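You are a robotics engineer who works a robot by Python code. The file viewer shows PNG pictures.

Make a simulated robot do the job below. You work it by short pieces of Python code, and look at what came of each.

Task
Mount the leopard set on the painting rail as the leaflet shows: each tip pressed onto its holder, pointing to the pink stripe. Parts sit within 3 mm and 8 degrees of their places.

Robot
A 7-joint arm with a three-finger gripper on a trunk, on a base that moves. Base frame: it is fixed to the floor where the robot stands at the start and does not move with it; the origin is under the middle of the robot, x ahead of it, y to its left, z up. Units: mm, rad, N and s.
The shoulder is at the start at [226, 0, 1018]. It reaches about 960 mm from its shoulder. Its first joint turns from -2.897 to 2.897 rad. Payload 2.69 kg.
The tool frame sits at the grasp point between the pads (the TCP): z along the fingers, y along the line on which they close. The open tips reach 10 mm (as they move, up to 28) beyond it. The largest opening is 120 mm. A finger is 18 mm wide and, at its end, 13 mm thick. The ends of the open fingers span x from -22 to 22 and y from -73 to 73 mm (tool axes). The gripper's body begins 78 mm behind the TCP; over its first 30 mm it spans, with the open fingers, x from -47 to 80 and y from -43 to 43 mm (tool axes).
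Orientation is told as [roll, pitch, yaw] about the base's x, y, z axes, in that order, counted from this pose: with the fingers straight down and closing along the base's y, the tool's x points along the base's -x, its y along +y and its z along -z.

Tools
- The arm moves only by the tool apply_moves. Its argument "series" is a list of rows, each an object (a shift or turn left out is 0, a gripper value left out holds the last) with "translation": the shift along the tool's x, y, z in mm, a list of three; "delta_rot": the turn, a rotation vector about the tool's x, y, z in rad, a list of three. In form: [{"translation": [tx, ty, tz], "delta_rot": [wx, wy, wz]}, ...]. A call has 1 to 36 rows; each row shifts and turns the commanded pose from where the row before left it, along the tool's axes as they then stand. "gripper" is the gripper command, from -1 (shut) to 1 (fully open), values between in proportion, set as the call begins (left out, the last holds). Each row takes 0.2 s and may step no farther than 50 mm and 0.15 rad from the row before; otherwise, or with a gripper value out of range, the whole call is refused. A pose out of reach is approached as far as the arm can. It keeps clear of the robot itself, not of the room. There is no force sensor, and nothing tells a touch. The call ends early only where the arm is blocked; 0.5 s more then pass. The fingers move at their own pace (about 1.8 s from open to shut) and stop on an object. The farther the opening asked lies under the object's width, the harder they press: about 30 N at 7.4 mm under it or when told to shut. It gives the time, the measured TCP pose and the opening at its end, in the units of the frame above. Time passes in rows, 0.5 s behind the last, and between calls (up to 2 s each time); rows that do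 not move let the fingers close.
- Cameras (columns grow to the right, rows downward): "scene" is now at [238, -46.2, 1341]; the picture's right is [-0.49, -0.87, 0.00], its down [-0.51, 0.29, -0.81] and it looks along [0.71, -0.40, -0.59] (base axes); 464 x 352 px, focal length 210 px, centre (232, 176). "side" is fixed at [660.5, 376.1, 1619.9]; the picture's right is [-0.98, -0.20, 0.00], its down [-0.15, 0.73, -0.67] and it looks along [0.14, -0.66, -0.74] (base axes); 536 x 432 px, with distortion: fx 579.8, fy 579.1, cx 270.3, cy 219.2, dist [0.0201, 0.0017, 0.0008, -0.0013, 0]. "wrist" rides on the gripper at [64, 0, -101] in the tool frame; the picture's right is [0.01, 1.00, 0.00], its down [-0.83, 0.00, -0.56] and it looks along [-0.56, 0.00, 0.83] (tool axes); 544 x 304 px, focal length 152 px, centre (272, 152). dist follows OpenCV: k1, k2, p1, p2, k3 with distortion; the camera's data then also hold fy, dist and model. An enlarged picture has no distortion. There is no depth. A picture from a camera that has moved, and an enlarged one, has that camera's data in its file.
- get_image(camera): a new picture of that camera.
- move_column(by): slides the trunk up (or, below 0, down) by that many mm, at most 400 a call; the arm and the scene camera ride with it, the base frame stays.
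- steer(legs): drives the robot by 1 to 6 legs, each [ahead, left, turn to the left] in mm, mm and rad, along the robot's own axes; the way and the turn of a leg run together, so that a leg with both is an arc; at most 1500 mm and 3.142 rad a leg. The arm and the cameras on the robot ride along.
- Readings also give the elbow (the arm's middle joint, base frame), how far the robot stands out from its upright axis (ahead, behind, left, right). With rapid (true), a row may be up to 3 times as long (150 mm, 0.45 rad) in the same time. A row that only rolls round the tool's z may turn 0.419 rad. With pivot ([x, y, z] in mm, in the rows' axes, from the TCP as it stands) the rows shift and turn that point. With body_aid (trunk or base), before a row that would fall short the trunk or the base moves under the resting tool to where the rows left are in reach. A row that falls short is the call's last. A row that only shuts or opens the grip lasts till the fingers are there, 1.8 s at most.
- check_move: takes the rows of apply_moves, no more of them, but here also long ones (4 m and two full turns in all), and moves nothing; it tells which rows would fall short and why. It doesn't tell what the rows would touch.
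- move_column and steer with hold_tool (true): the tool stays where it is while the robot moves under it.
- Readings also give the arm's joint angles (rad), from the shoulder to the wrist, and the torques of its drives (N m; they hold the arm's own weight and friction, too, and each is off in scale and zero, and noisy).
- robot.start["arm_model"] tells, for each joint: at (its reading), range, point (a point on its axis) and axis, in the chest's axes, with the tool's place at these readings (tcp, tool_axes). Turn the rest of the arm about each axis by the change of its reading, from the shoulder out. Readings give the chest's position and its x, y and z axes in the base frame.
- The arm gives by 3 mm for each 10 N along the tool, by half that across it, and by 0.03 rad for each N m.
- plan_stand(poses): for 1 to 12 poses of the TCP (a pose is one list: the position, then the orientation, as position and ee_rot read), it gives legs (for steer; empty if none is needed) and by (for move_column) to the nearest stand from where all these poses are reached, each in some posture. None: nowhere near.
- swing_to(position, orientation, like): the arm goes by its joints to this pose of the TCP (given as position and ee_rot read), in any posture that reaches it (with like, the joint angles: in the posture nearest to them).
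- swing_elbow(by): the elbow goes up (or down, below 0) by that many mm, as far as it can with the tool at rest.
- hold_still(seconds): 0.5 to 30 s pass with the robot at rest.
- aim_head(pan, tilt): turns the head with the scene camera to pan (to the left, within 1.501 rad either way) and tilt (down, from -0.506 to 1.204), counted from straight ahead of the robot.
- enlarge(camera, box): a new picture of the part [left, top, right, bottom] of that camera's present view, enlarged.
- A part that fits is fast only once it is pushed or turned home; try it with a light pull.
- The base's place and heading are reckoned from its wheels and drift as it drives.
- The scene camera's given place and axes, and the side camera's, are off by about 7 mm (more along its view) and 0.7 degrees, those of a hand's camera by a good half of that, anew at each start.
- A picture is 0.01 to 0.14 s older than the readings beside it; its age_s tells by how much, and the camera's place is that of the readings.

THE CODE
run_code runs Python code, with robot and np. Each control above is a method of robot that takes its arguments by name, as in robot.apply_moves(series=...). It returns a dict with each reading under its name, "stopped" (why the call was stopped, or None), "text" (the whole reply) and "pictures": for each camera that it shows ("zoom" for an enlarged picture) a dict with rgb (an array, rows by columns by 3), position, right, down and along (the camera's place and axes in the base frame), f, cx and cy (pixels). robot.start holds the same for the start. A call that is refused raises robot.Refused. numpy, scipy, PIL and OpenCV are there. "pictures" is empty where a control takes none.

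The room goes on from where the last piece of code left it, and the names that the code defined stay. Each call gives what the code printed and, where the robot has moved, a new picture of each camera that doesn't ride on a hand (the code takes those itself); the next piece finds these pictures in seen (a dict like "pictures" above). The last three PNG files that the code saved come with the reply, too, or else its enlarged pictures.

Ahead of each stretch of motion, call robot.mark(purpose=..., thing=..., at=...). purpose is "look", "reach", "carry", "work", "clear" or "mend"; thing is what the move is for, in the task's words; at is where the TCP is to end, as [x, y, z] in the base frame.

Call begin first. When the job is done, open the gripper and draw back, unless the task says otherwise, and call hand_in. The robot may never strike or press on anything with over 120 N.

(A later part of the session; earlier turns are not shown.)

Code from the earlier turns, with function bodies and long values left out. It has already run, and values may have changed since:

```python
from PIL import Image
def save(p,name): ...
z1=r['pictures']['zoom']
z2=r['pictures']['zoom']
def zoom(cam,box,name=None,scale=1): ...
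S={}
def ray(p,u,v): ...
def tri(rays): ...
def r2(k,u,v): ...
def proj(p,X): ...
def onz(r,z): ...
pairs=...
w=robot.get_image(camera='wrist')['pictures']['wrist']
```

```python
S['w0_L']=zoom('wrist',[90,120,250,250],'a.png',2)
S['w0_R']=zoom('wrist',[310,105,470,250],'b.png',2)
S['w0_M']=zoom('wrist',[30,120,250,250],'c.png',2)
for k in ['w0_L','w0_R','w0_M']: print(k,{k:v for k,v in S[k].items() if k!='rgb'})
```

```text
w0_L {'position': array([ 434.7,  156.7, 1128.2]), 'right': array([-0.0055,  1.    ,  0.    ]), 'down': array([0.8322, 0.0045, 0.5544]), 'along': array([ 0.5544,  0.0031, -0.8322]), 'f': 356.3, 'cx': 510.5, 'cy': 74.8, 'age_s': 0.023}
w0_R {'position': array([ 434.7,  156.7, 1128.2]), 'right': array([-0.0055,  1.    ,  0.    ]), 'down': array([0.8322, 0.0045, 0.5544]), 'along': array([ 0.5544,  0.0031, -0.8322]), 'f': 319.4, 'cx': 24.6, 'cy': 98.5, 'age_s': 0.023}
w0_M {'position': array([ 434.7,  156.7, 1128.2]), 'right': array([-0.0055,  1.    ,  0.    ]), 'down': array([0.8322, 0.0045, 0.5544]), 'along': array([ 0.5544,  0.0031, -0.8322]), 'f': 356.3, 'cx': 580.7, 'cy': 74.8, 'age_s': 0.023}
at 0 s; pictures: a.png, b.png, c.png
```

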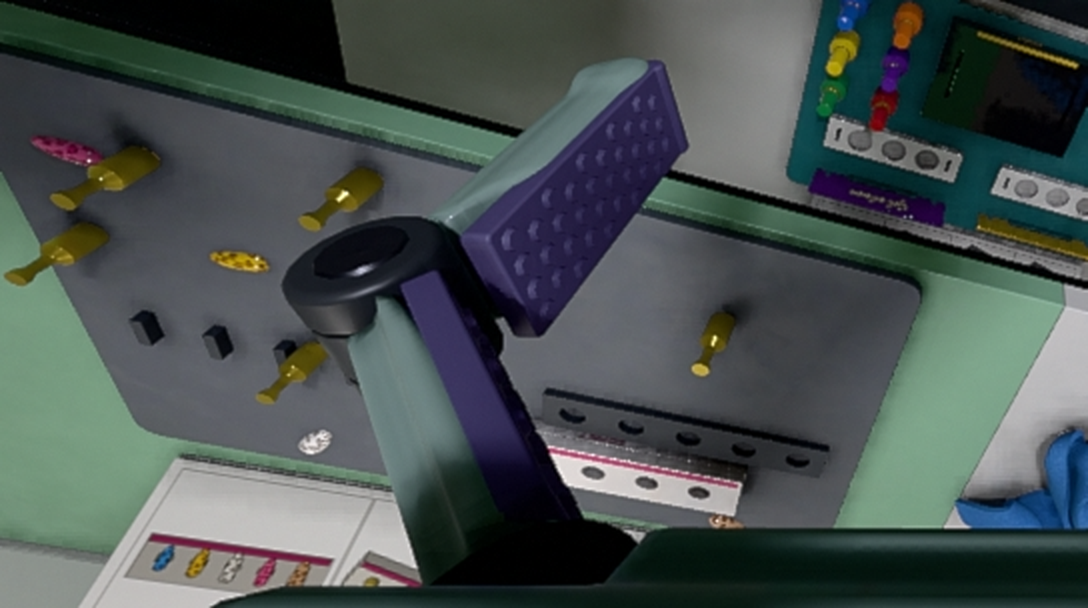

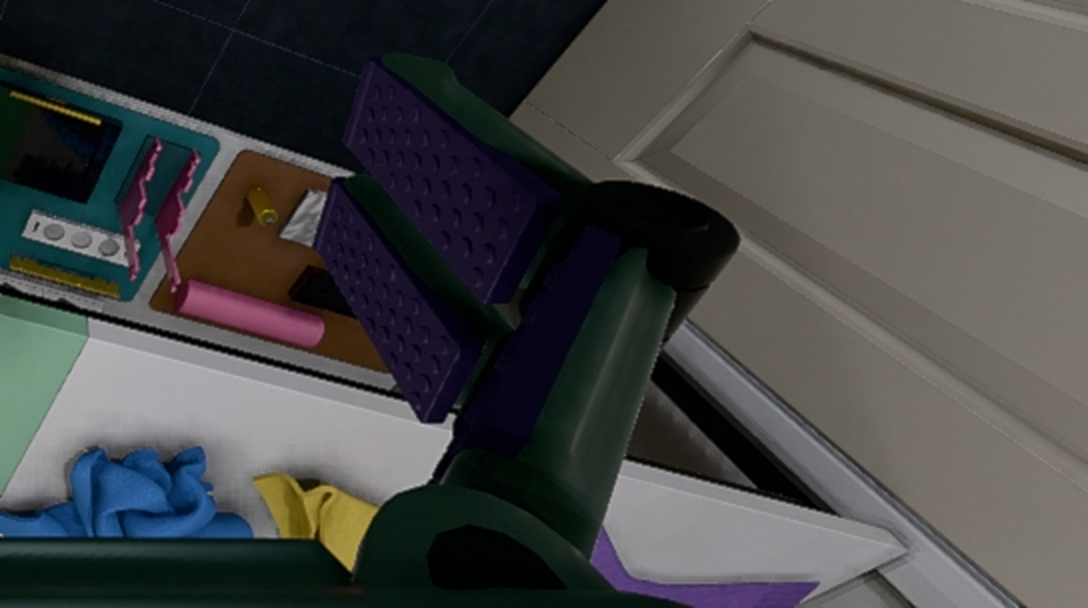

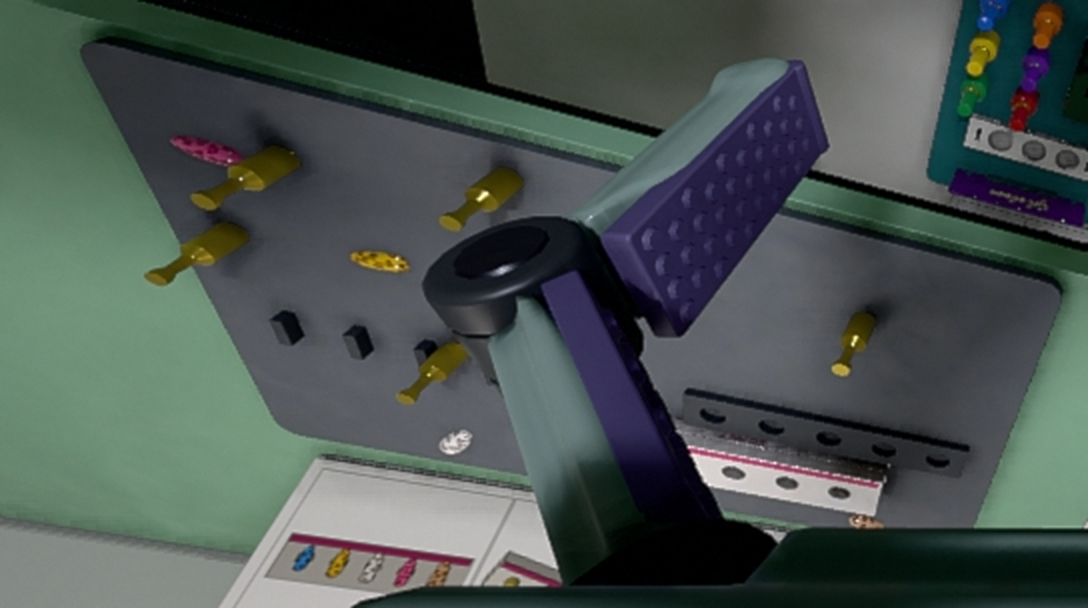

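```python
import cv2, pickle
from scipy.ndimage import map_coordinates, gaussian_filter
from scipy.optimize import least_squares
from scipy.spatial.transform import Rotation as Rot
np.set_printoptions(suppress=True,precision=2,linewidth=160)
SIZE={'scene':(464,352),'side':(536,432),'wrist':(544,304)}
def base_pic(cam): return robot.get_image(camera=cam)['pictures'][cam]
def zoom_px(cam,u,v,k=6):
    W,H=SIZE[cam]; w,h=W/k,H/k
    l=min(max(u-w/2,0),W-w); t=min(max(v-h/2,0),H-h)
    z=robot.enlarge(camera=cam,box=[float(l),float(t),float(l+w),float(t+h)])['pictures']['zoom']; z['cam']=cam
    return z
def samp(img,uv):
    uv=np.asarray(uv)
    return np.stack([map_coordinates(img[...,c],[uv[...,1]-.5,uv[...,0]-.5],order=1,mode='nearest') for c in range(img.shape[2])],-1)
def rays(p,uv):
    uv=np.asarray(uv,float)
    d=p['along']+p['right']*((uv[...,0:1]-p['cx'])/p['f'])+p['down']*((uv[...,1:2]-p['cy'])/p['f'])
    return d/np.linalg.norm(d,axis=-1,keepdims=True)
def plane(p,uv,z):
    d=rays(p,uv); return p['position']+d*((z-p['position'][2])/d[...,2:3])
def edges(p,uv,nrm,half,sig=0.7,mode=None):
    img=gaussian_filter(p['rgb'].astype(float),(sig,sig,0))
    s=np.arange(-half,half+.01,.25)
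    P=samp(img,uv[:,None,:]+nrm[:,None,:]*s[None,:,None])
    g=np.gradient(P,axis=1)
    G=np.linalg.norm(g,axis=2) if mode is None else g@np.asarray(mode,float)
    out=[];st=[]
    for i in range(len(uv)):
        j=int(np.argmax(G[i])); a,b=max(j-5,0),min(j+6,len(s)); w=np.clip(G[i,a:b]-0.5*G[i,j],0,None)
        out.append(uv[i]+nrm[i]*((w@s[a:b])/max(w.sum(),1e-9))); st.append(G[i,j]*4)
    return np.array(out),np.array(st)
def fit_circle(p,C,r,halves=(8,4,2.5),mode=None,arc=None,fixr=False,minst=3):
    C=np.array(C,float); th=np.linspace(0,2*np.pi,90,endpoint=False) if arc is None else np.radians(np.linspace(arc[0],arc[1],60))
    e=np.stack([np.cos(th),np.sin(th),0*th],1)
    for h in halves:
        uv=proj(p,C+r*e); t=proj(p,C+r*np.stack([np.cos(th+.01),np.sin(th+.01),0*th],1))-uv
        n=np.stack([t[:,1],-t[:,0]],1); n/=np.linalg.norm(n,axis=1,keepdims=True)
        n*=np.sign(((uv-proj(p,C))*n).sum(1))[:,None]
        E,st=edges(p,uv,n,h,mode=mode); ok=st>minst
        X=plane(p,E[ok],C[2])[:,:2]
        f=lambda q: np.linalg.norm(X-q[:2],axis=1)-(r if fixr else q[2])
        s=least_squares(f,[C[0],C[1],r],loss='cauchy',f_scale=0.12)
        C[:2]=s.x[:2]; r=r if fixr else s.x[2]
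    return C,r,float(np.median(np.abs(s.fun))),E[ok]
def draw(p,pts=(),lines=(),scale=2,name=None):
    im=cv2.resize(p['rgb'],None,fx=scale,fy=scale,interpolation=cv2.INTER_CUBIC)
    for P,c in pts:
        for q in np.atleast_2d(P): cv2.circle(im,(int(round((q[0]*scale-.5)*16)),int(round((q[1]*scale-.5)*16))),16,c,-1,cv2.LINE_AA,4)
    for P,c in lines: cv2.polylines(im,[np.round((np.asarray(P)*scale-.5)*16).astype(np.int32)],False,c,1,cv2.LINE_AA,4)
    if name: Image.fromarray(im).save(name)
    return im
def circ(C,r,n=60):
    th=np.linspace(0,2*np.pi,n); return np.asarray(C)+r*np.stack([np.cos(th),np.sin(th),0*th],1)
def mosaic(ims,name,cols=3):
    h=max(i.shape[0] for i in ims); w=max(i.shape[1] for i in ims); rows=(len(ims)+cols-1)//cols
    M=np.zeros((rows*h,cols*w,3),np.uint8)
    for k,i in enumerate(ims): M[k//cols*h:k//cols*h+i.shape[0],k%cols*w:k%cols*w+i.shape[1]]=i
    Image.fromarray(M).save(name)
def crop(im,u,v,h,scale):
    u,v=int(u*scale),int(v*scale); im=np.pad(im,((h,h),(h,h),(0,0))); return im[max(v,0):v+2*h,max(u,0):u+2*h]
pairs['HD']=(('sc_right',206,589),('si_d',515,317))
pairs['k2']=(('sc_rail',241,426),('si_c',556,629)); pairs['k3']=(('sc_rail',372,414),('si_c',639,526)); pairs['k4']=(('sc_rail',502,402),('si_c',719,429))
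P0={k:tri([r2(*a),r2(*b)])[0] for k,(a,b) in pairs.items()}
B0={'scene':base_pic('scene'),'side':base_pic('side')}
OBS0={}; ims={'scene':[],'side':[]}
for k in ['h1','h2','h3','h4','h5','k1','k2','k3','k4','k5','HA','HB','HC','HD','HE']:
    for i,cam in enumerate(['scene','side']):
        X=onz(r2(*pairs[k][i]),P0[k][2]); z=zoom_px(cam,*proj(B0[cam],X))
        r0={'h':9,'k':9.7,'H':5.5}[k[0]]
        C,r,e,E=fit_circle(z,X,r0,halves=(3,2,2),mode=[1,1,1] if k[0]=='h' else None,minst=2)
        OBS0[k,cam]=(z,proj(z,C)); print(k,cam,C,round(r,2),round(e,3),len(E))
        ims[cam].append(crop(draw(z,lines=[(proj(z,circ(C,r)),(255,0,0))],scale=3),*proj(z,C),110,3))
mosaic(ims['scene'],'a.png',5); mosaic(ims['side'],'b.png',5); Image.new('RGB',(8,8)).save('c.png')
```

```text
h1 scene [964.96 -91.59 823.54] 8.55 0.082 90
h1 side [953.54 -78.23 823.54] 8.57 0.023 90
h2 scene [ 952.24 -127.47  822.9 ] 8.55 0.093 90
h2 side [ 941.19 -114.31  822.9 ] 8.55 0.017 90
h3 scene [ 939.12 -163.34  822.44] 8.53 0.07 90
h3 side [ 928.76 -150.32  822.44] 8.53 0.017 90
h4 scene [ 926.14 -199.23  821.92] 8.55 0.072 90
h4 side [ 916.38 -186.39  821.92] 8.53 0.017 90
h5 scene [ 912.94 -235.01  821.61] 8.55 0.094 90
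h5 side [ 903.92 -222.34  821.61] 8.52 0.024 90
k1 scene [941.68 -15.85 812.5 ] 9.11 0.088 90
k1 side [930.02  -2.9  812.5 ] 9.05 0.017 90
k2 scene [927.83 -53.52 812.17] 9.16 0.096 90
k2 side [916.97 -40.67 812.17] 9.07 0.021 90
k3 scene [914.34 -91.28 811.55] 9.13 0.112 90
k3 side [903.89 -78.52 811.55] 9.07 0.019 90
k4 scene [ 900.92 -128.97  810.89] 9.08 0.08 89
k4 side [ 891.03 -116.53  810.89] 9.05 0.017 90
k5 scene [ 886.73 -166.57  810.67] 9.11 0.086 88
k5 side [ 877.92 -154.26  810.67] 9.04 0.025 90
HA scene [ 823.08 -318.95  842.39] 5.02 0.069 90
HA side [ 816.88 -308.12  842.39] 4.95 0.022 90
HB scene [ 719.41 -393.59  841.32] 5.0 0.093 90
HB side [ 715.54 -385.46  841.32] 4.98 0.037 90
HC scene [ 665.01 -326.77  842.5 ] 5.02 0.047 90
HC side [ 661.45 -319.35  842.5 ] 4.99 0.03 90
HD scene [ 679.49 -210.88  843.53] 5.13 0.053 90
HD side [ 674.5  -202.51  843.53] 4.97 0.029 90
HE scene [794.77 -39.78 845.08] 5.07 0.054 90
HE side [785.9  -29.21 845.08] 4.98 0.014 90
at 0 s; pictures: a.png, b.png, c.png
```

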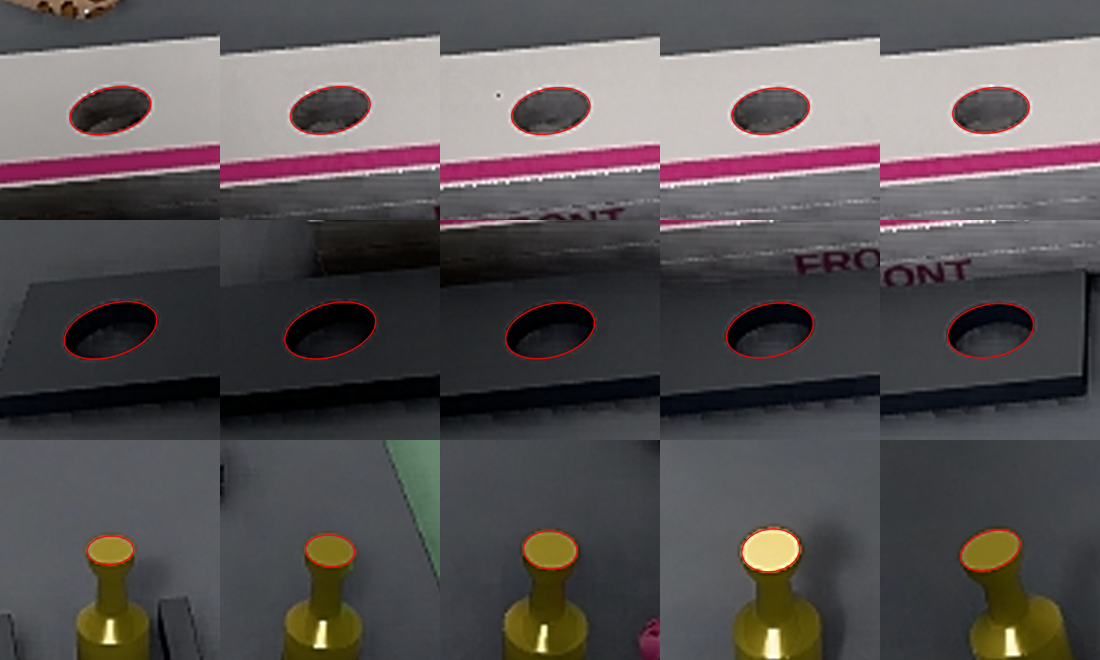

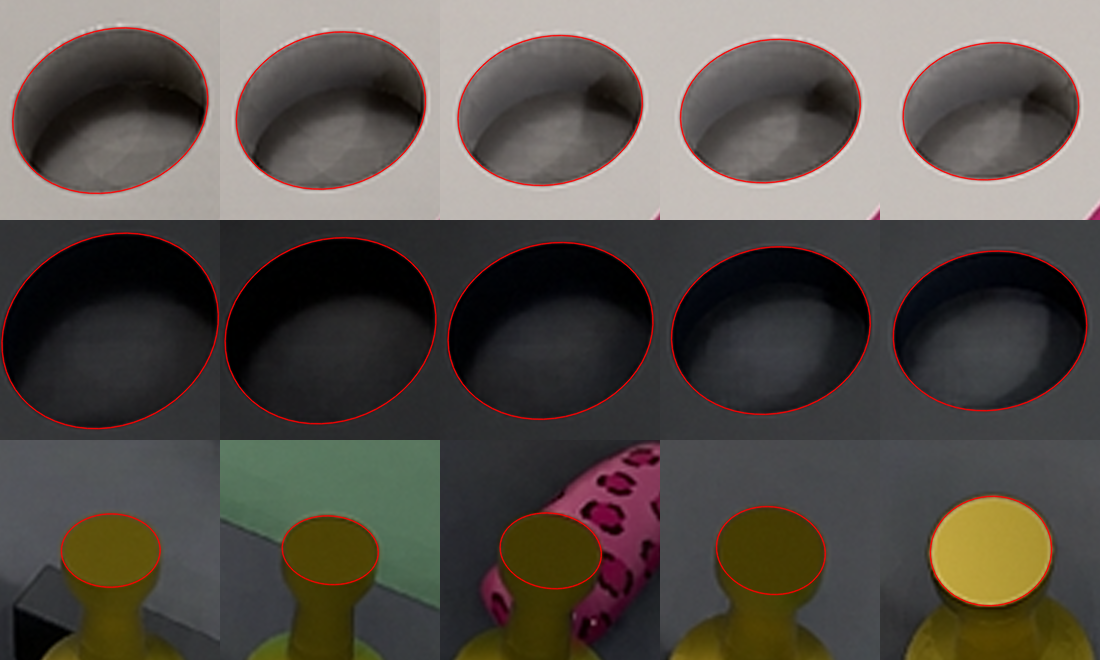

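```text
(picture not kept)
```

```python
def corr(p,c):
    # c: shift (base axes) and rotation vector (base axes)
    q=dict(p); R=Rot.from_rotvec(c[3:6]).as_matrix()
    q['position']=p['position']+c[:3]
    for k in('right','down','along'): q[k]=R@p[k]
    return q
names=['h1','h2','h3','h4','h5','k1','k2','k3','k4','k5','HA','HB','HC','HD','HE']
wobs={'HA':(407,395),'HB':(157,276),'HC':(204,201),'HD':(452,222),'HE':(841,369),'k1':(937,461),'k2':(883,451),'k3':(828,439),'k4':(771,427),'k5':(712,415),'h1':(839,493),'h2':(787,483),'h3':(733,473)}
def unpack(x):
    cs={'scene':x[0:6],'side':x[6:12],'wrist':x[12:18]}; zs=dict(zip('hkH',x[18:21]))
    P={k:np.array([x[21+2*i],x[22+2*i],zs[k[0]]]) for i,k in enumerate(names)}
    return cs,P
def res(x):
    cs,P=unpack(x); r=[]
    for (k,cam),(z,uv) in OBS0.items(): r+=list((proj(corr(z,cs[cam]),P[k])-uv)/0.3)
    for k,uv in wobs.items(): r+=list((proj(corr(S['w0_M'],cs['wrist']),P[k])-np.array(uv)/2)/0.6)
    for cam,s in(('scene',1),('side',1),('wrist',.55)): r+=list(cs[cam][:3]/(5*s))+list(cs[cam][3:]/(0.008*s))
    return np.array(r)
x0=np.r_[np.zeros(18),822,811,843,np.concatenate([P0[k][:2] for k in names])]
s=least_squares(res,x0,x_scale='jac'); CS,P1=unpack(s.x)
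print(np.sqrt((s.fun**2).mean())); 
for k in CS: print(k,CS[k][:3],np.degrees(CS[k][3:]))
for k in names: print(k,P1[k])
print(np.linalg.norm(P1['h1']-P1['h5'])/4,np.linalg.norm(P1['k1']-P1['k5'])/4)
# holder profile overlay
def holder_lines(p,T,prof,R=np.eye(3)):
    return [(proj(p,T+(circ([0,0,-d],r))@R.T),(255,0,0)) for d,r in prof]
prof=[(0,5),(2,5),(16,3),(20,8),(40,8)]
ims=[]
for k,cam in(('HD','side'),('HB','side'),('HC','scene'),('HE','scene')):
    z=corr(OBS0[k,cam][0],CS[cam]); sc=3 if cam=='side' else 5
    ims.append(crop(draw(z,lines=holder_lines(z,P1[k],prof),scale=sc),*proj(z,P1[k]-[0,0,20]),240,sc))
mosaic(ims,'a.png',2)
import os
for f in('b.png','c.png'): os.remove(f)
```

```text
0.4582419993630268
scene [-2.6   4.31  3.88] [-0.33  0.64  0.44]
side [-0.45 -3.86  0.85] [ 0.03 -0.1  -0.39]
wrist [ 0.92 -0.14 -1.43] [-0.12 -0.04  0.08]
h1 [951.87 -84.51 823.24]
h2 [ 939.02 -120.15  823.24]
h3 [ 926.16 -155.79  823.24]
h4 [ 913.35 -191.41  823.24]
h5 [ 900.55 -227.    823.24]
k1 [929.2   -9.4  811.12]
k2 [915.74 -47.   811.12]
k3 [902.18 -84.52 811.12]
k4 [ 888.83 -122.08  811.12]
k5 [ 875.36 -159.59  811.12]
HA [ 812.76 -311.18  844.8 ]
HB [ 711.02 -386.45  844.8 ]
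HC [ 657.59 -321.23  844.8 ]
HD [ 671.4  -205.58  844.8 ]
HE [784.19 -34.14 844.8 ]
37.862326742996174 39.88789211625128
at 0 s; pictures: a.png
```

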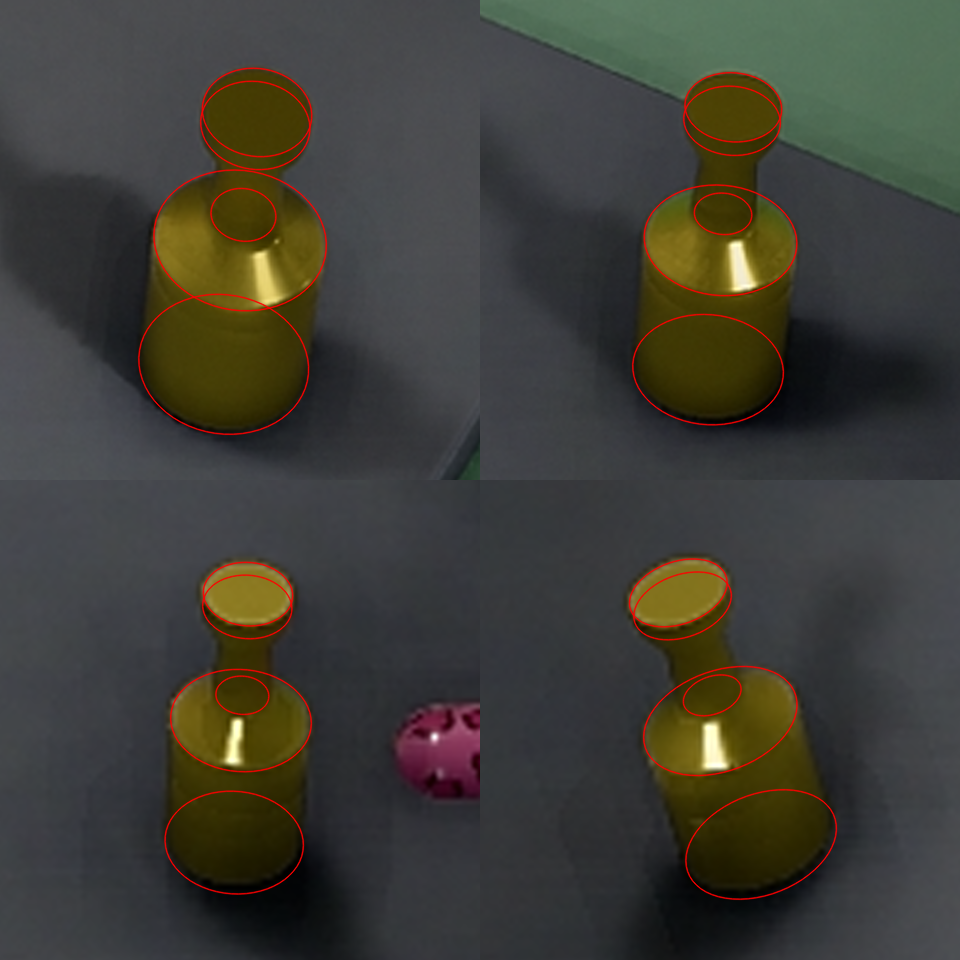

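```python
def C_(k): return corr(S[k],CS['scene' if k.startswith('sc') else 'side'])
def pl2(k,u,v,z): return plane(C_(k),[u/2,v/2],z)
ends={'tan':(('si_c',181,494),('si_c',297,440)),'blue':(('si_a',174,557),('si_a',140,425)),'white':(('si_a',378,288),('si_a',292,155)),
'yellow':(('si_b',289,540),('si_b',222,684)),'pink':(('sc_right',775,535),('sc_right',666,537))}
TIP0={}
for k,(a,b) in ends.items():
    A,B=pl2(*a,806),pl2(*b,806); d=A-B; TIP0[k]=((A+B)/2,np.arctan2(d[1],d[0]))
    print(k,(A+B)/2,np.linalg.norm(d).round(1),np.degrees(TIP0[k][1]).round(1))
def tri_px(l): return tri([(p['position'],rays(p,uv)) for p,uv in l])
sc=corr(z1,CS['scene']); si=corr(z2,CS['side'])
for n,a,b in(('BL',(60,329),(130,431)),('BR',(430,292),(333,213)),('TR',(410,30),(218,13))):
    print(n,tri_px([(sc,a),(si,b)]))
AM=robot.start['arm_model']
def fk(q,chest=np.array([125.3,-.2,1017.9])):
    R=np.eye(3);t=np.zeros(3);pts=[]
    for i in range(7):
        p=np.array(AM['point'][i]);a=np.array(AM['axis'][i]);a=a/np.linalg.norm(a)
        pts.append(R@p+t+chest)
        Ri=Rot.from_rotvec(a*(q[i]-AM['at'][i])).as_matrix()
        t=t+R@(p-Ri@p);R=R@Ri
    return R@np.array(AM['tcp'])+t+chest,R@np.array(AM['tool_axes']).T,np.array(pts)
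R0=np.diag([-1.,1,-1])
def Rtool(rpy): return Rot.from_euler('xyz',rpy).as_matrix()@R0
def ik(pos,R,q0,chest):
    lo,hi=np.array(AM['range']).T
    def f(q):
        p,Rq,_=fk(q,chest); return np.r_[(p-pos),300*Rot.from_matrix(Rq@R.T).as_rotvec(),1.0*(q-q0)]
    s=least_squares(f,np.clip(q0,lo+1e-3,hi-1e-3),bounds=(lo,hi)); return s.x,np.abs(s.fun[:6]).max()
q=np.array(AM['at']); ch=np.array([325,0,1018.])
for n,p,y in(('HE',P1['HE'],-.34),('h1',P1['h1']+[0,0,30],-.34),('HD',P1['HD'],-.34),('h3',P1['h3']+[0,0,30],-.34),('HB',P1['HB'],-.34),('h5',P1['h5']+[0,0,30],-.34),('tan',TIP0['tan'][0]+[0,0,28],TIP0['tan'][1]-np.pi),('tan',TIP0['tan'][0]+[0,0,28],TIP0['tan'][1])):
    q,e=ik(p,Rtool([0,0,y]),q,ch); print(n,q,round(e,2),fk(q,ch)[2][3])
print(robot.plan_stand(poses=[list(map(float,TIP0['tan'][0]+[0,0,28]))+[0,0,float(TIP0['tan'][1]-np.pi)],list(map(float,P1['h1']+[0,0,80]))+[0,0,-.34],list(map(float,P1['HD']))+[0,0,-.34]])['text'])
```

```text
tan [1029.    -83.94  806.  ] 36.9 42.5
blue [ 926.14 -301.58  806.  ] 29.4 116.6
white [ 913.34 -365.25  806.  ] 34.7 129.2
yellow [ 732.63 -314.06  806.  ] 32.2 -100.3
pink [ 652.55 -358.66  806.  ] 32.0 -116.9
BL (array([1068.58,  -93.9 ,  802.96]), [0.23842990046683185, 0.23842990046675305])
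BR (array([ 936.89, -486.52,  804.87]), [2.2932411095150815, 2.2932411095149523])
TR (array([1077.88, -535.25, 1063.43]), [0.22314888337888814, 0.22314888337922156])
HE [-1.03  1.56  1.38  2.28  1.45  1.72  2.23] 0.0 [ 638.65  291.85 1022.  ]
h1 [-0.67  1.61  1.43  1.66  1.52  1.71  2.48] 0.0 [ 728.77  195.46 1036.84]
HD [-0.52  1.67  1.4   2.4   1.38  1.61  1.59] 0.0 [ 753.45  146.05 1058.35]
h3 [-0.55  1.66  1.47  1.69  1.47  1.66  2.33] 0.0 [ 748.81  157.41 1052.72]
HB [-0.01  1.69  1.5   1.87  1.44  1.6   1.61] 0.0 [ 782.43  -32.24 1063.19]
h5 [-0.4   1.67  1.48  1.69  1.46  1.65  2.19] 0.0 [ 767.98  108.06 1057.02]
tan [-0.47  2.16  2.57  1.55  2.86 -0.57  2.79] 177.57 [ 713.97  126.76 1194.81]
tan [-0.42  2.05  2.11  1.32  0.94  1.24  1.74] 0.01 [ 736.87  105.27 1167.97]
legs: [[225.0, 0.0, 0.0]]
by: 0.0
at 0 s; pictures: scene, side
```

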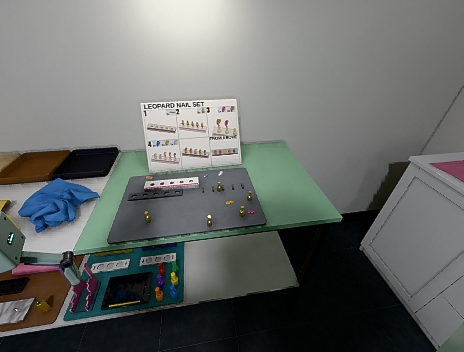

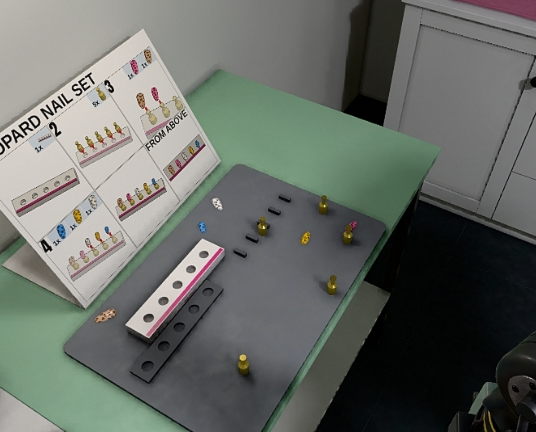

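```python
def pose_of(r): return np.array(r['position'],float),Rtool(r['ee_rot'])
p,R=pose_of(robot.start)
print('cam in tool',R.T@(w['position']-p),[ (R.T@w[k]).round(4).tolist() for k in('right','down','along')])
WC0={'position':R.T@(w['position']-p),**{k:R.T@w[k] for k in('right','down','along')}}
def toolcam(z,c=np.zeros(6)):
    q=dict(z); q.update(WC0); return corr(q,c)
zl=zoom_px('wrist',185,150); zr=zoom_px('wrist',355,140); zr2=zoom_px('wrist',355,175)
F0=(zl,zr,zr2)
def pad(y,x0,x1,z0,z1): return np.array([[x0,y,z0],[x0,y,z1],[x1,y,z1],[x1,y,z0]],float)
for z,n in((zl,'a.png'),(zr,'b.png'),(zr2,'c.png')):
    t=toolcam(z); draw(t,lines=[(proj(t,pad(*a,-25,10)),(255,255,0)) for a in((-60,-9,9),(60,4,22),(60,-22,-4))],name=n)
```

```text
cam in tool [  64.     -0.74 -100.  ] [[0.0045, 1.0, -0.001], [-0.8322, 0.0031, -0.5544], [-0.5544, 0.0034, 0.8322]]
at 0 s; pictures: a.png, b.png, c.png
```

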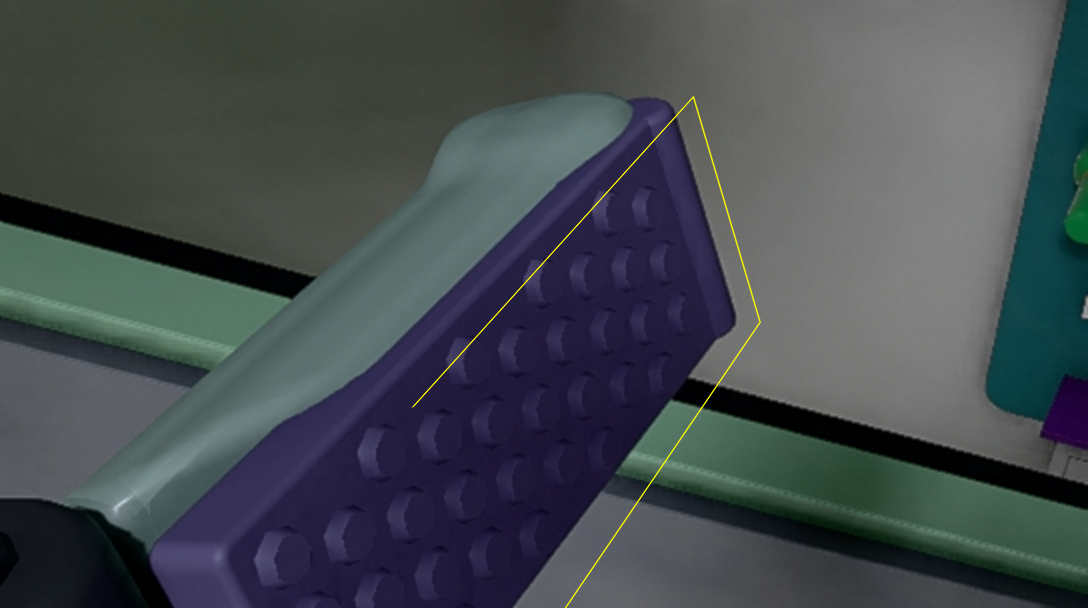

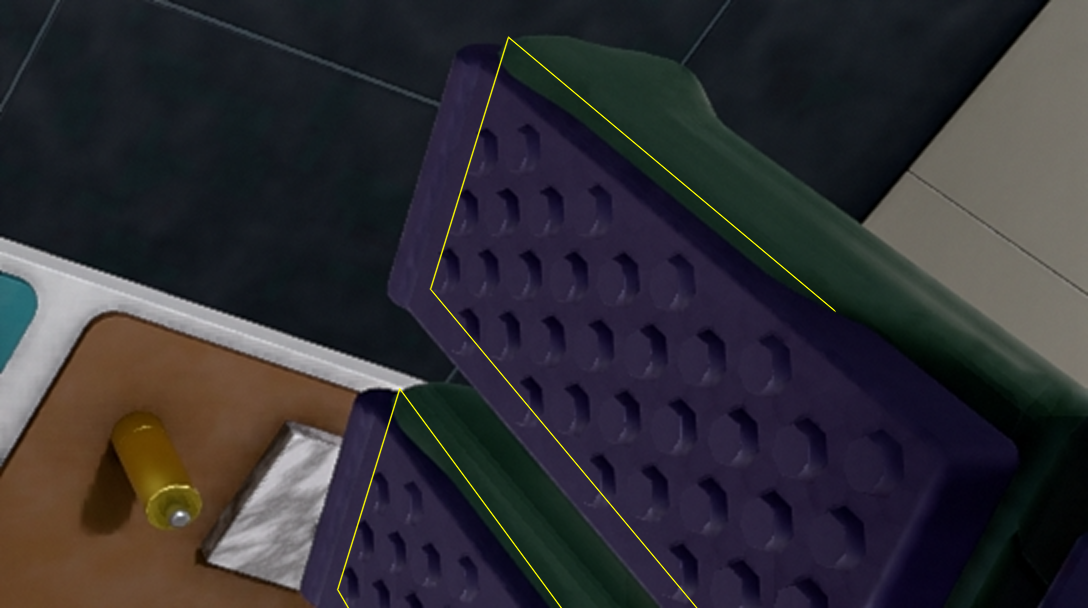

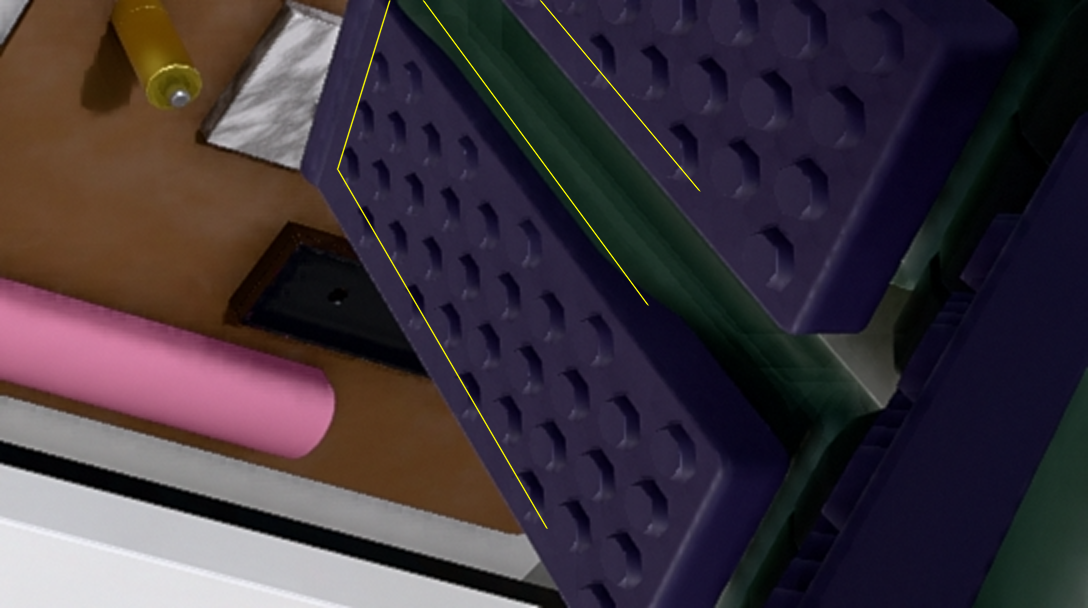

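```python
r=robot.get_image(camera='wrist'); print(r['text'], [k for k in r])
robot.mark(purpose='reach',thing='first holder',at=[784.,-34.,846.])
r=robot.steer(legs=[[190,0,0]]); print(r['text'],r['stopped'])
LAST=r
w=base_pic('wrist'); print({k:v for k,v in w.items() if k!='rgb'})
p,R=pose_of(r); print('cam in tool',R.T@(w['position']-p),[ (R.T@w[k]).round(4).tolist() for k in('right','down','along')])
```

```text
taken ['stopped', 'text', 'taken', 'pictures']
time: 1.4
position: [697.0, 157.2, 1026.8]
ee_rot: [0.0, 0.003, -0.003]
gripper_width: 120.1
joint angles: [-1.602, 1.737, 0.909, 2.166, 1.021, 1.995, 2.4]
joint torques: [-0.56, 16.08, -6.83, -3.09, -0.09, 0.24, 0.0]
elbow: [440.7, 351.0, 1101.3]
trunk travel left (down, up): [-595.0, 18.0]
robot x, y, heading: [197.0, 0.9, -0.001]
stands out: [553.0, 306.0, 424.0, 306.0]
chest position: [323.6, -0.7, 1017.3]
chest axes: [[1.0, -0.003, -0.0016], [0.003, 1.0, -0.0001], [0.0016, 0.0001, 1.0]]
head pan, tilt: [-0.513, 0.628] None
{'position': array([ 632.7,  155. , 1128.3]), 'right': array([-0.,  1., -0.]), 'down': array([0.83, 0.  , 0.55]), 'along': array([ 0.55,  0.  , -0.83]), 'f': 152.3, 'cx': 272.0, 'cy': 152.0, 'age_s': 0.05}
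cam in tool [  64.6    -2.39 -101.31] [[0.0049, 1.0, 0.0003], [-0.8322, 0.0042, -0.5546], [-0.5546, 0.0025, 0.8322]]
at 1 s; pictures: scene, side
```

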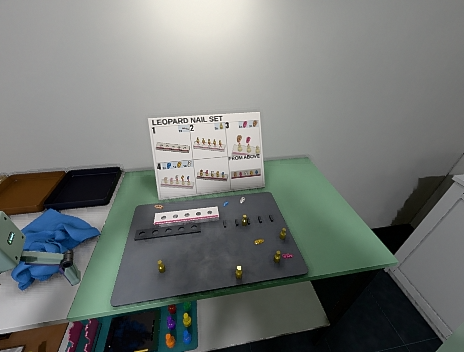

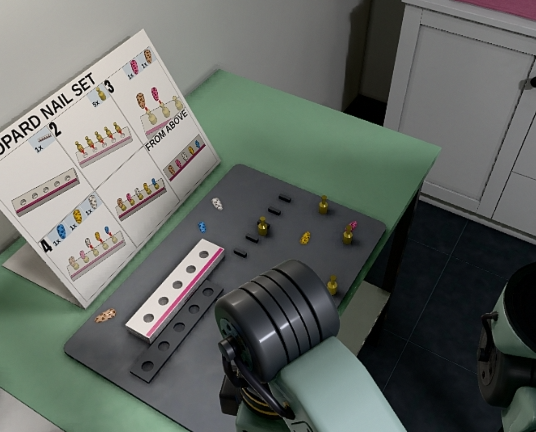

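```python
import time
def big(cam,box,k=6):
    # stitched enlargement of box (no distortion cameras)
    W,H=SIZE[cam]; l,t,r_,b=[int(v) for v in box]; l=max(l,0);t=max(t,0);r_=min(r_,W);b=min(b,H)
    w,h=int(np.ceil(W/k)),int(np.ceil(H/k)); tiles=[]
    for y in range(t,b,h-2):
        for x in range(l,r_,w-2):
            tiles.append(zoom_px(cam,x+w/2-1,y+h/2-1,k))
    bp=base_pic(cam); f=tiles[0]['f']; kk=k
    out=dict(bp); out['cam']=cam; out['f']=bp['f']*kk if cam!='wrist' else f*kk/k
    sc=out['f']/bp['f']
    out['cx']=(bp['cx']-l)*sc; out['cy']=(bp['cy']-t)*sc
    img=np.zeros((int((b-t)*sc),int((r_-l)*sc),3),np.uint8)
    for z in tiles:
        s=out['f']/z['f']
        M=np.array([[s,0,out['cx']-s*z['cx']+.5*s-.5],[0,s,out['cy']-s*z['cy']+.5*s-.5]])
        im=cv2.warpAffine(z['rgb'],M,img.shape[1::-1],flags=cv2.INTER_CUBIC)
        m=np.zeros(z['rgb'].shape[:2],np.uint8); m[3:-3,3:-3]=255
        m=cv2.warpAffine(m,M,img.shape[1::-1],flags=cv2.INTER_NEAREST)>0
        img[m]=im[m]
    out['rgb']=img; return out
t0=time.time()
W1=big('wrist',[40,90,280,240]); print(time.time()-t0,W1['rgb'].shape,W1['f']); save(W1,'a.png')
SC1=big('scene',[125,190,300,290]); print(time.time()-t0,SC1['f'],zoom_px('scene',200,200)['f']); save(SC1,'b.png')
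```

```text
7.756334543228149 (900, 1441, 3) 914.7999999999998
13.049155712127686 1257.0 1255.9
at 1 s; pictures: a.png, b.png
```

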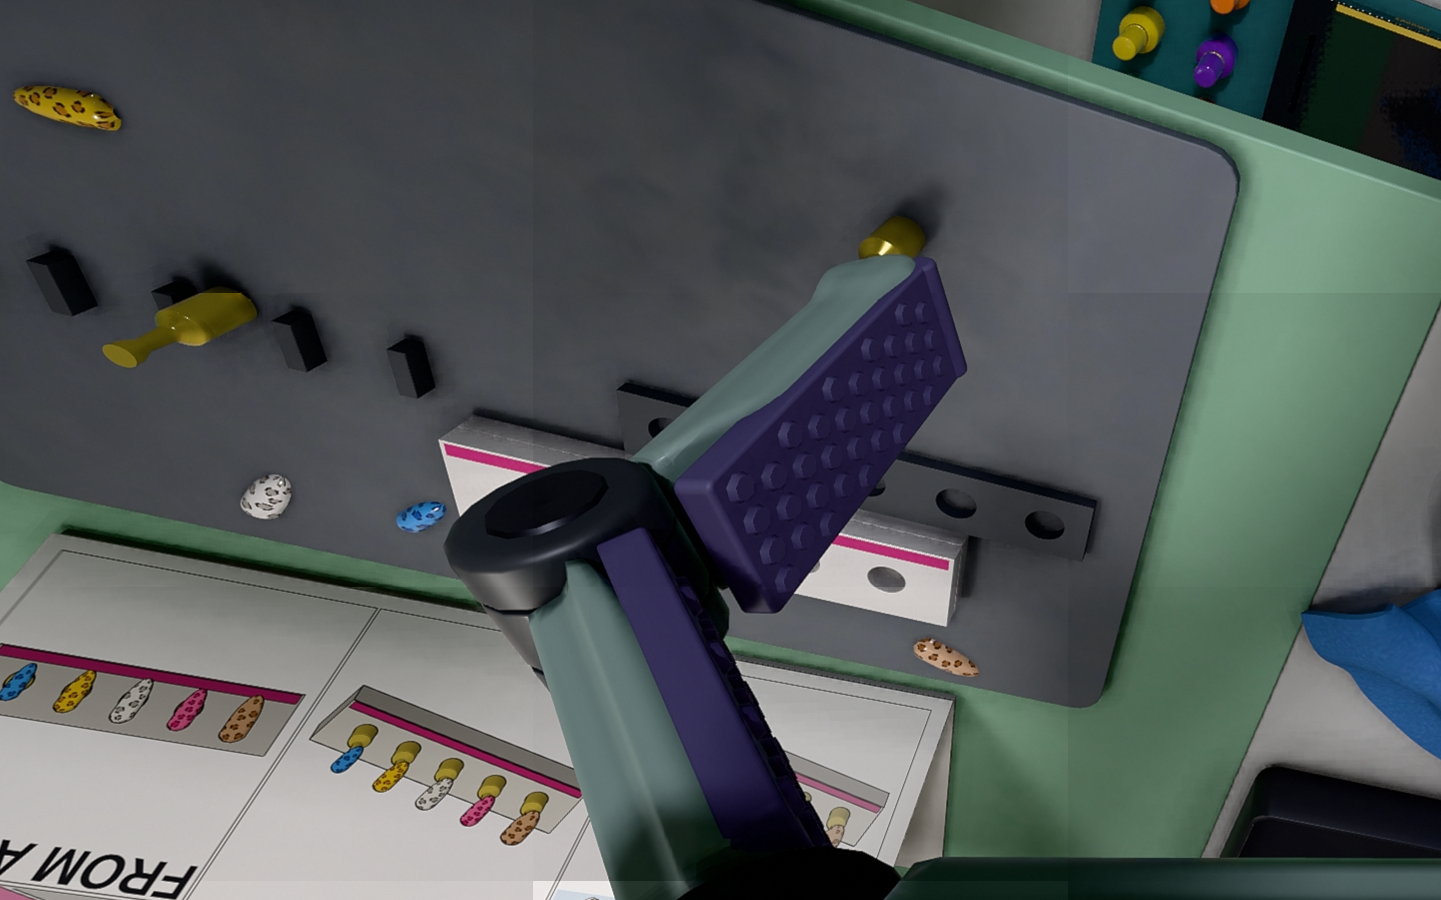

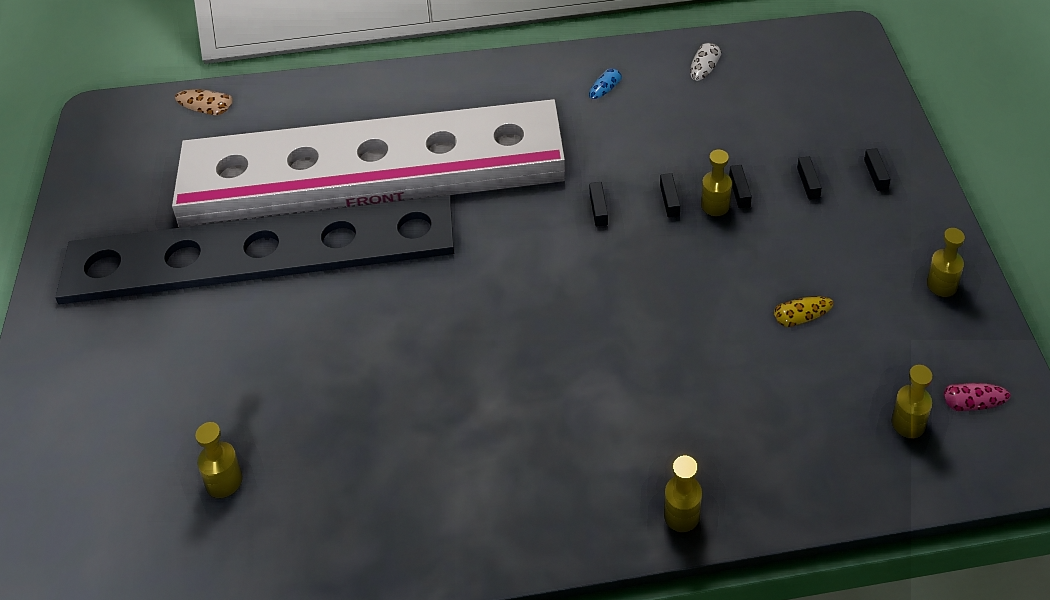

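```python
OBS={(k,{'scene':'sc0','side':'side'}[cam]):v for (k,cam),v in OBS0.items()}
pix1={'h1':(232,166),'h2':(303,158),'h3':(372,150),'h4':(441,142),'h5':(508,134),'k1':(102,264),'k2':(182,254),'k3':(261,244),'k4':(338,235),'k5':(414,225),'HA':(719,157),'HB':(954,236),'HC':(921,374),'HD':(685,466),'HE':(208,433)}
RAD={'h':8.5,'k':9.0,'H':5.0}
for k,uv in pix1.items():
    X=plane(SC1,uv,P1[k][2]); z=zoom_px('scene',*proj(base_pic('scene'),X))
    C,r,e,E=fit_circle(z,X,RAD[k[0]],halves=(3,2,2),mode=[1,1,1] if k[0]=='h' else None,minst=2)
    OBS[k,'sc1']=(z,proj(z,C)); print(k,C-P1[k],round(r,2),round(e,3))
for k,uv in {'h1':(886,579),'k1':(1044,524),'k2':(956,503),'HA':(120,355)}.items():
    X=plane(W1,uv,P1[k][2]); C,r,e,E=fit_circle(W1,X,RAD[k[0]],halves=(3,2,2),mode=[1,1,1] if k[0]=='h' else None,minst=2)
    OBS[k,'w1']=(W1,proj(W1,C)); print('w',k,C-P1[k],round(r,2),round(e,3))
views=['sc0','side','sc1','w1']
def unpack(x):
    cs={v:x[6*i:6*i+6] for i,v in enumerate(views)}; n=6*len(views); zs=dict(zip('hkH',x[n:n+3])); n+=3
    P={k:np.array([x[n+2*i],x[n+1+2*i],zs[k[0]]]) for i,k in enumerate(names)}
    return cs,P
def res(x):
    cs,P=unpack(x); r=[]
    for (k,v),(z,uv) in OBS.items(): r+=list((proj(corr(z,cs[v]),P[k])-uv)/0.2)
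    for v,s in(('sc0',1),('side',1),('w1',.55),('sc1',1)): r+=list(cs[v][:3]/(5*s))+list(cs[v][3:]/(0.008*s))
    r+=list((cs['sc0'][:3]-cs['sc1'][:3])/[5,4,1])+list((cs['sc0'][3:]-cs['sc1'][3:])/[.002,.002,.006])
    r+=[(np.linalg.norm(P['h1']-P['h5'])-152)/.05,(np.linalg.norm(P['k1']-P['k5'])-160)/.3]
    return np.array(r)
x0=np.r_[np.zeros(24),822,811,843,np.concatenate([P1[k][:2] for k in names])]
s=least_squares(res,x0,x_scale='jac'); CV,P2=unpack(s.x)
print(np.sqrt((s.fun**2).mean())); 
for k in CV: print(k,CV[k][:3],np.degrees(CV[k][3:]))
for k in names: print(k,P2[k])
print(np.linalg.norm(P2['h1']-P2['h5'])/4,np.linalg.norm(P2['k1']-P2['k5'])/4)
ea=P2['h5']-P2['h1']; ea/=np.linalg.norm(ea); ez=np.array([0,0,1.]); eb=np.cross(ez,ea); O=np.mean([P2['h%d'%i] for i in range(1,6)],0)
RR=np.stack([ea,eb,ez],1); print(np.degrees(np.arctan2(eb[1],eb[0])))
torail=lambda X:(np.asarray(X)-O)@RR
frrail=lambda X:O+np.asarray(X,float)@RR.T
for k in names: print(k,torail(P2[k]))
def ortho(p,z,a0,a1,b0,b1,s=5):
    a,b=np.meshgrid(a0+(np.arange(int((a1-a0)*s))+.5)/s,b1-(np.arange(int((b1-b0)*s))+.5)/s)
    uv=proj(p,frrail(np.stack([a,b,0*a+z],-1))).astype(np.float32)-.5
    return cv2.remap(p['rgb'],uv[...,0],uv[...,1],cv2.INTER_CUBIC)
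im=ortho(corr(S['si_c'],CV['side']),0,-130,130,-70,40); Image.fromarray(im).save('a.png')
g=im.astype(float)
col=g[:,int((130+19)*5)-10:int((130+19)*5)+10].mean(1); d=np.linalg.norm(np.gradient(col,axis=0),axis=1)
print([(round(40-(i+.5)/5,1),round(d[i])) for i in range(1,len(d)-1) if d[i]>8 and d[i]>=d[i-1] and d[i]>d[i+1]])
row=g[int(25*5)-10:int(25*5)+10].mean(0); d=np.linalg.norm(np.gradient(row,axis=0),axis=1)
print([(round(-130+(i+.5)/5,1),round(d[i])) for i in range(1,len(d)-1) if d[i]>8 and d[i]>=d[i-1] and d[i]>d[i+1]])
z=corr(OBS['h3','side'][0],CV['side'])
im=crop(draw(z,lines=[(proj(z,circ(P2['h3']-[0,0,d],8.5)),c) for d,c in((8,(255,0,0)),(10,(0,255,0)),(12,(0,0,255)))],scale=6),*proj(z,P2['h3']),300,6); Image.fromarray(im).save('b.png')
```

```text
h1 [ 9.42 -2.56  0.  ] 8.54 0.056
h2 [ 8.96 -2.56  0.  ] 8.54 0.066
h3 [ 8.62 -2.49  0.  ] 8.54 0.064
h4 [ 8.15 -2.38  0.  ] 8.52 0.076
h5 [ 7.69 -2.26  0.  ] 8.48 0.072
k1 [10.06 -2.4   0.  ] 9.1 0.064
k2 [ 9.56 -2.41  0.  ] 9.11 0.052
k3 [ 9.16 -2.42  0.  ] 9.09 0.08
k4 [ 8.65 -2.39  0.  ] 9.1 0.061
k5 [ 8.25 -2.18  0.  ] 9.08 0.057
HA [ 6.2  -1.01  0.  ] 4.98 0.064
HB [5.61 0.87 0.  ] 4.92 0.036
HC [6.24 0.79 0.  ] 4.95 0.03
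HD [ 6.92 -0.48 -0.  ] 5.06 0.043
HE [ 8.23 -1.94  0.  ] 5.0 0.037
w h1 [0.31 1.46 0.  ] 8.51 0.041
w k1 [-0.39  1.82  0.  ] 9.06 0.044
w k2 [-0.2  1.5  0. ] 9.04 0.038
w HA [ 1.45 -1.68  0.  ] 5.03 0.023
0.423986670080967
sc0 [-2.22  4.43  4.95] [-0.46  0.79  0.54]
side [-1.67 -1.03 -2.08] [-0.19 -0.13 -0.19]
sc1 [-2.68  3.28  5.26] [-0.43  0.74  0.37]
w1 [ 1.99 -2.02 -2.46] [ 0.1   0.   -0.07]
h1 [953.14 -84.4  821.04]
h2 [ 940.45 -120.23  821.04]
h3 [ 927.75 -156.06  821.04]
h4 [ 915.09 -191.88  821.04]
h5 [ 902.43 -227.69  821.04]
k1 [930.1   -9.18 808.88]
k2 [916.78 -46.94 808.88]
k3 [903.4  -84.64 808.88]
k4 [ 890.2  -122.39  808.88]
k5 [ 876.89 -160.09  808.88]
HA [ 814.74 -312.32  842.95]
HB [ 713.07 -388.31  842.95]
HC [ 659.28 -322.85  842.95]
HD [ 672.7  -206.59  842.95]
HE [784.93 -34.17 842.95]
37.99977381481447 40.00335094827186
-19.48983027510795
h1 [-76.01   0.01   0.  ]
h2 [-38.   0.   0.]
h3 [ 0.01 -0.02  0.  ]
h4 [38. -0.  0.]
h5 [75.99  0.01  0.  ]
k1 [-139.23  -46.81  -12.16]
k2 [-99.19 -46.76 -12.16]
k3 [-59.19 -46.8  -12.16]
k4 [-19.2  -46.65 -12.16]
k5 [ 20.78 -46.62 -12.16]
HA [185.02 -54.42  21.91]
HB [ 290.58 -124.91   21.91]
HC [ 246.82 -197.46   21.91]
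HD [ 132.75 -223.6    21.91]
HE [ -67.24 -175.32   21.91]
[(25.1, 20), (24.1, 86), (23.1, 21), (-15.1, 16), (-15.9, 62), (-16.9, 16), (-21.9, 16), (-22.9, 69), (-23.9, 58), (-24.9, 10), (-28.9, 11), (-32.7, 32), (-34.7, 28), (-44.7, 10), (-60.5, 10), (-69.3, 8)]
[(-108.9, 21), (-108.3, 13), (-105.9, 13), (-105.1, 71), (-104.1, 14), (103.7, 13), (104.9, 60), (106.1, 11)]
at 1 s; pictures: a.png, b.png
```

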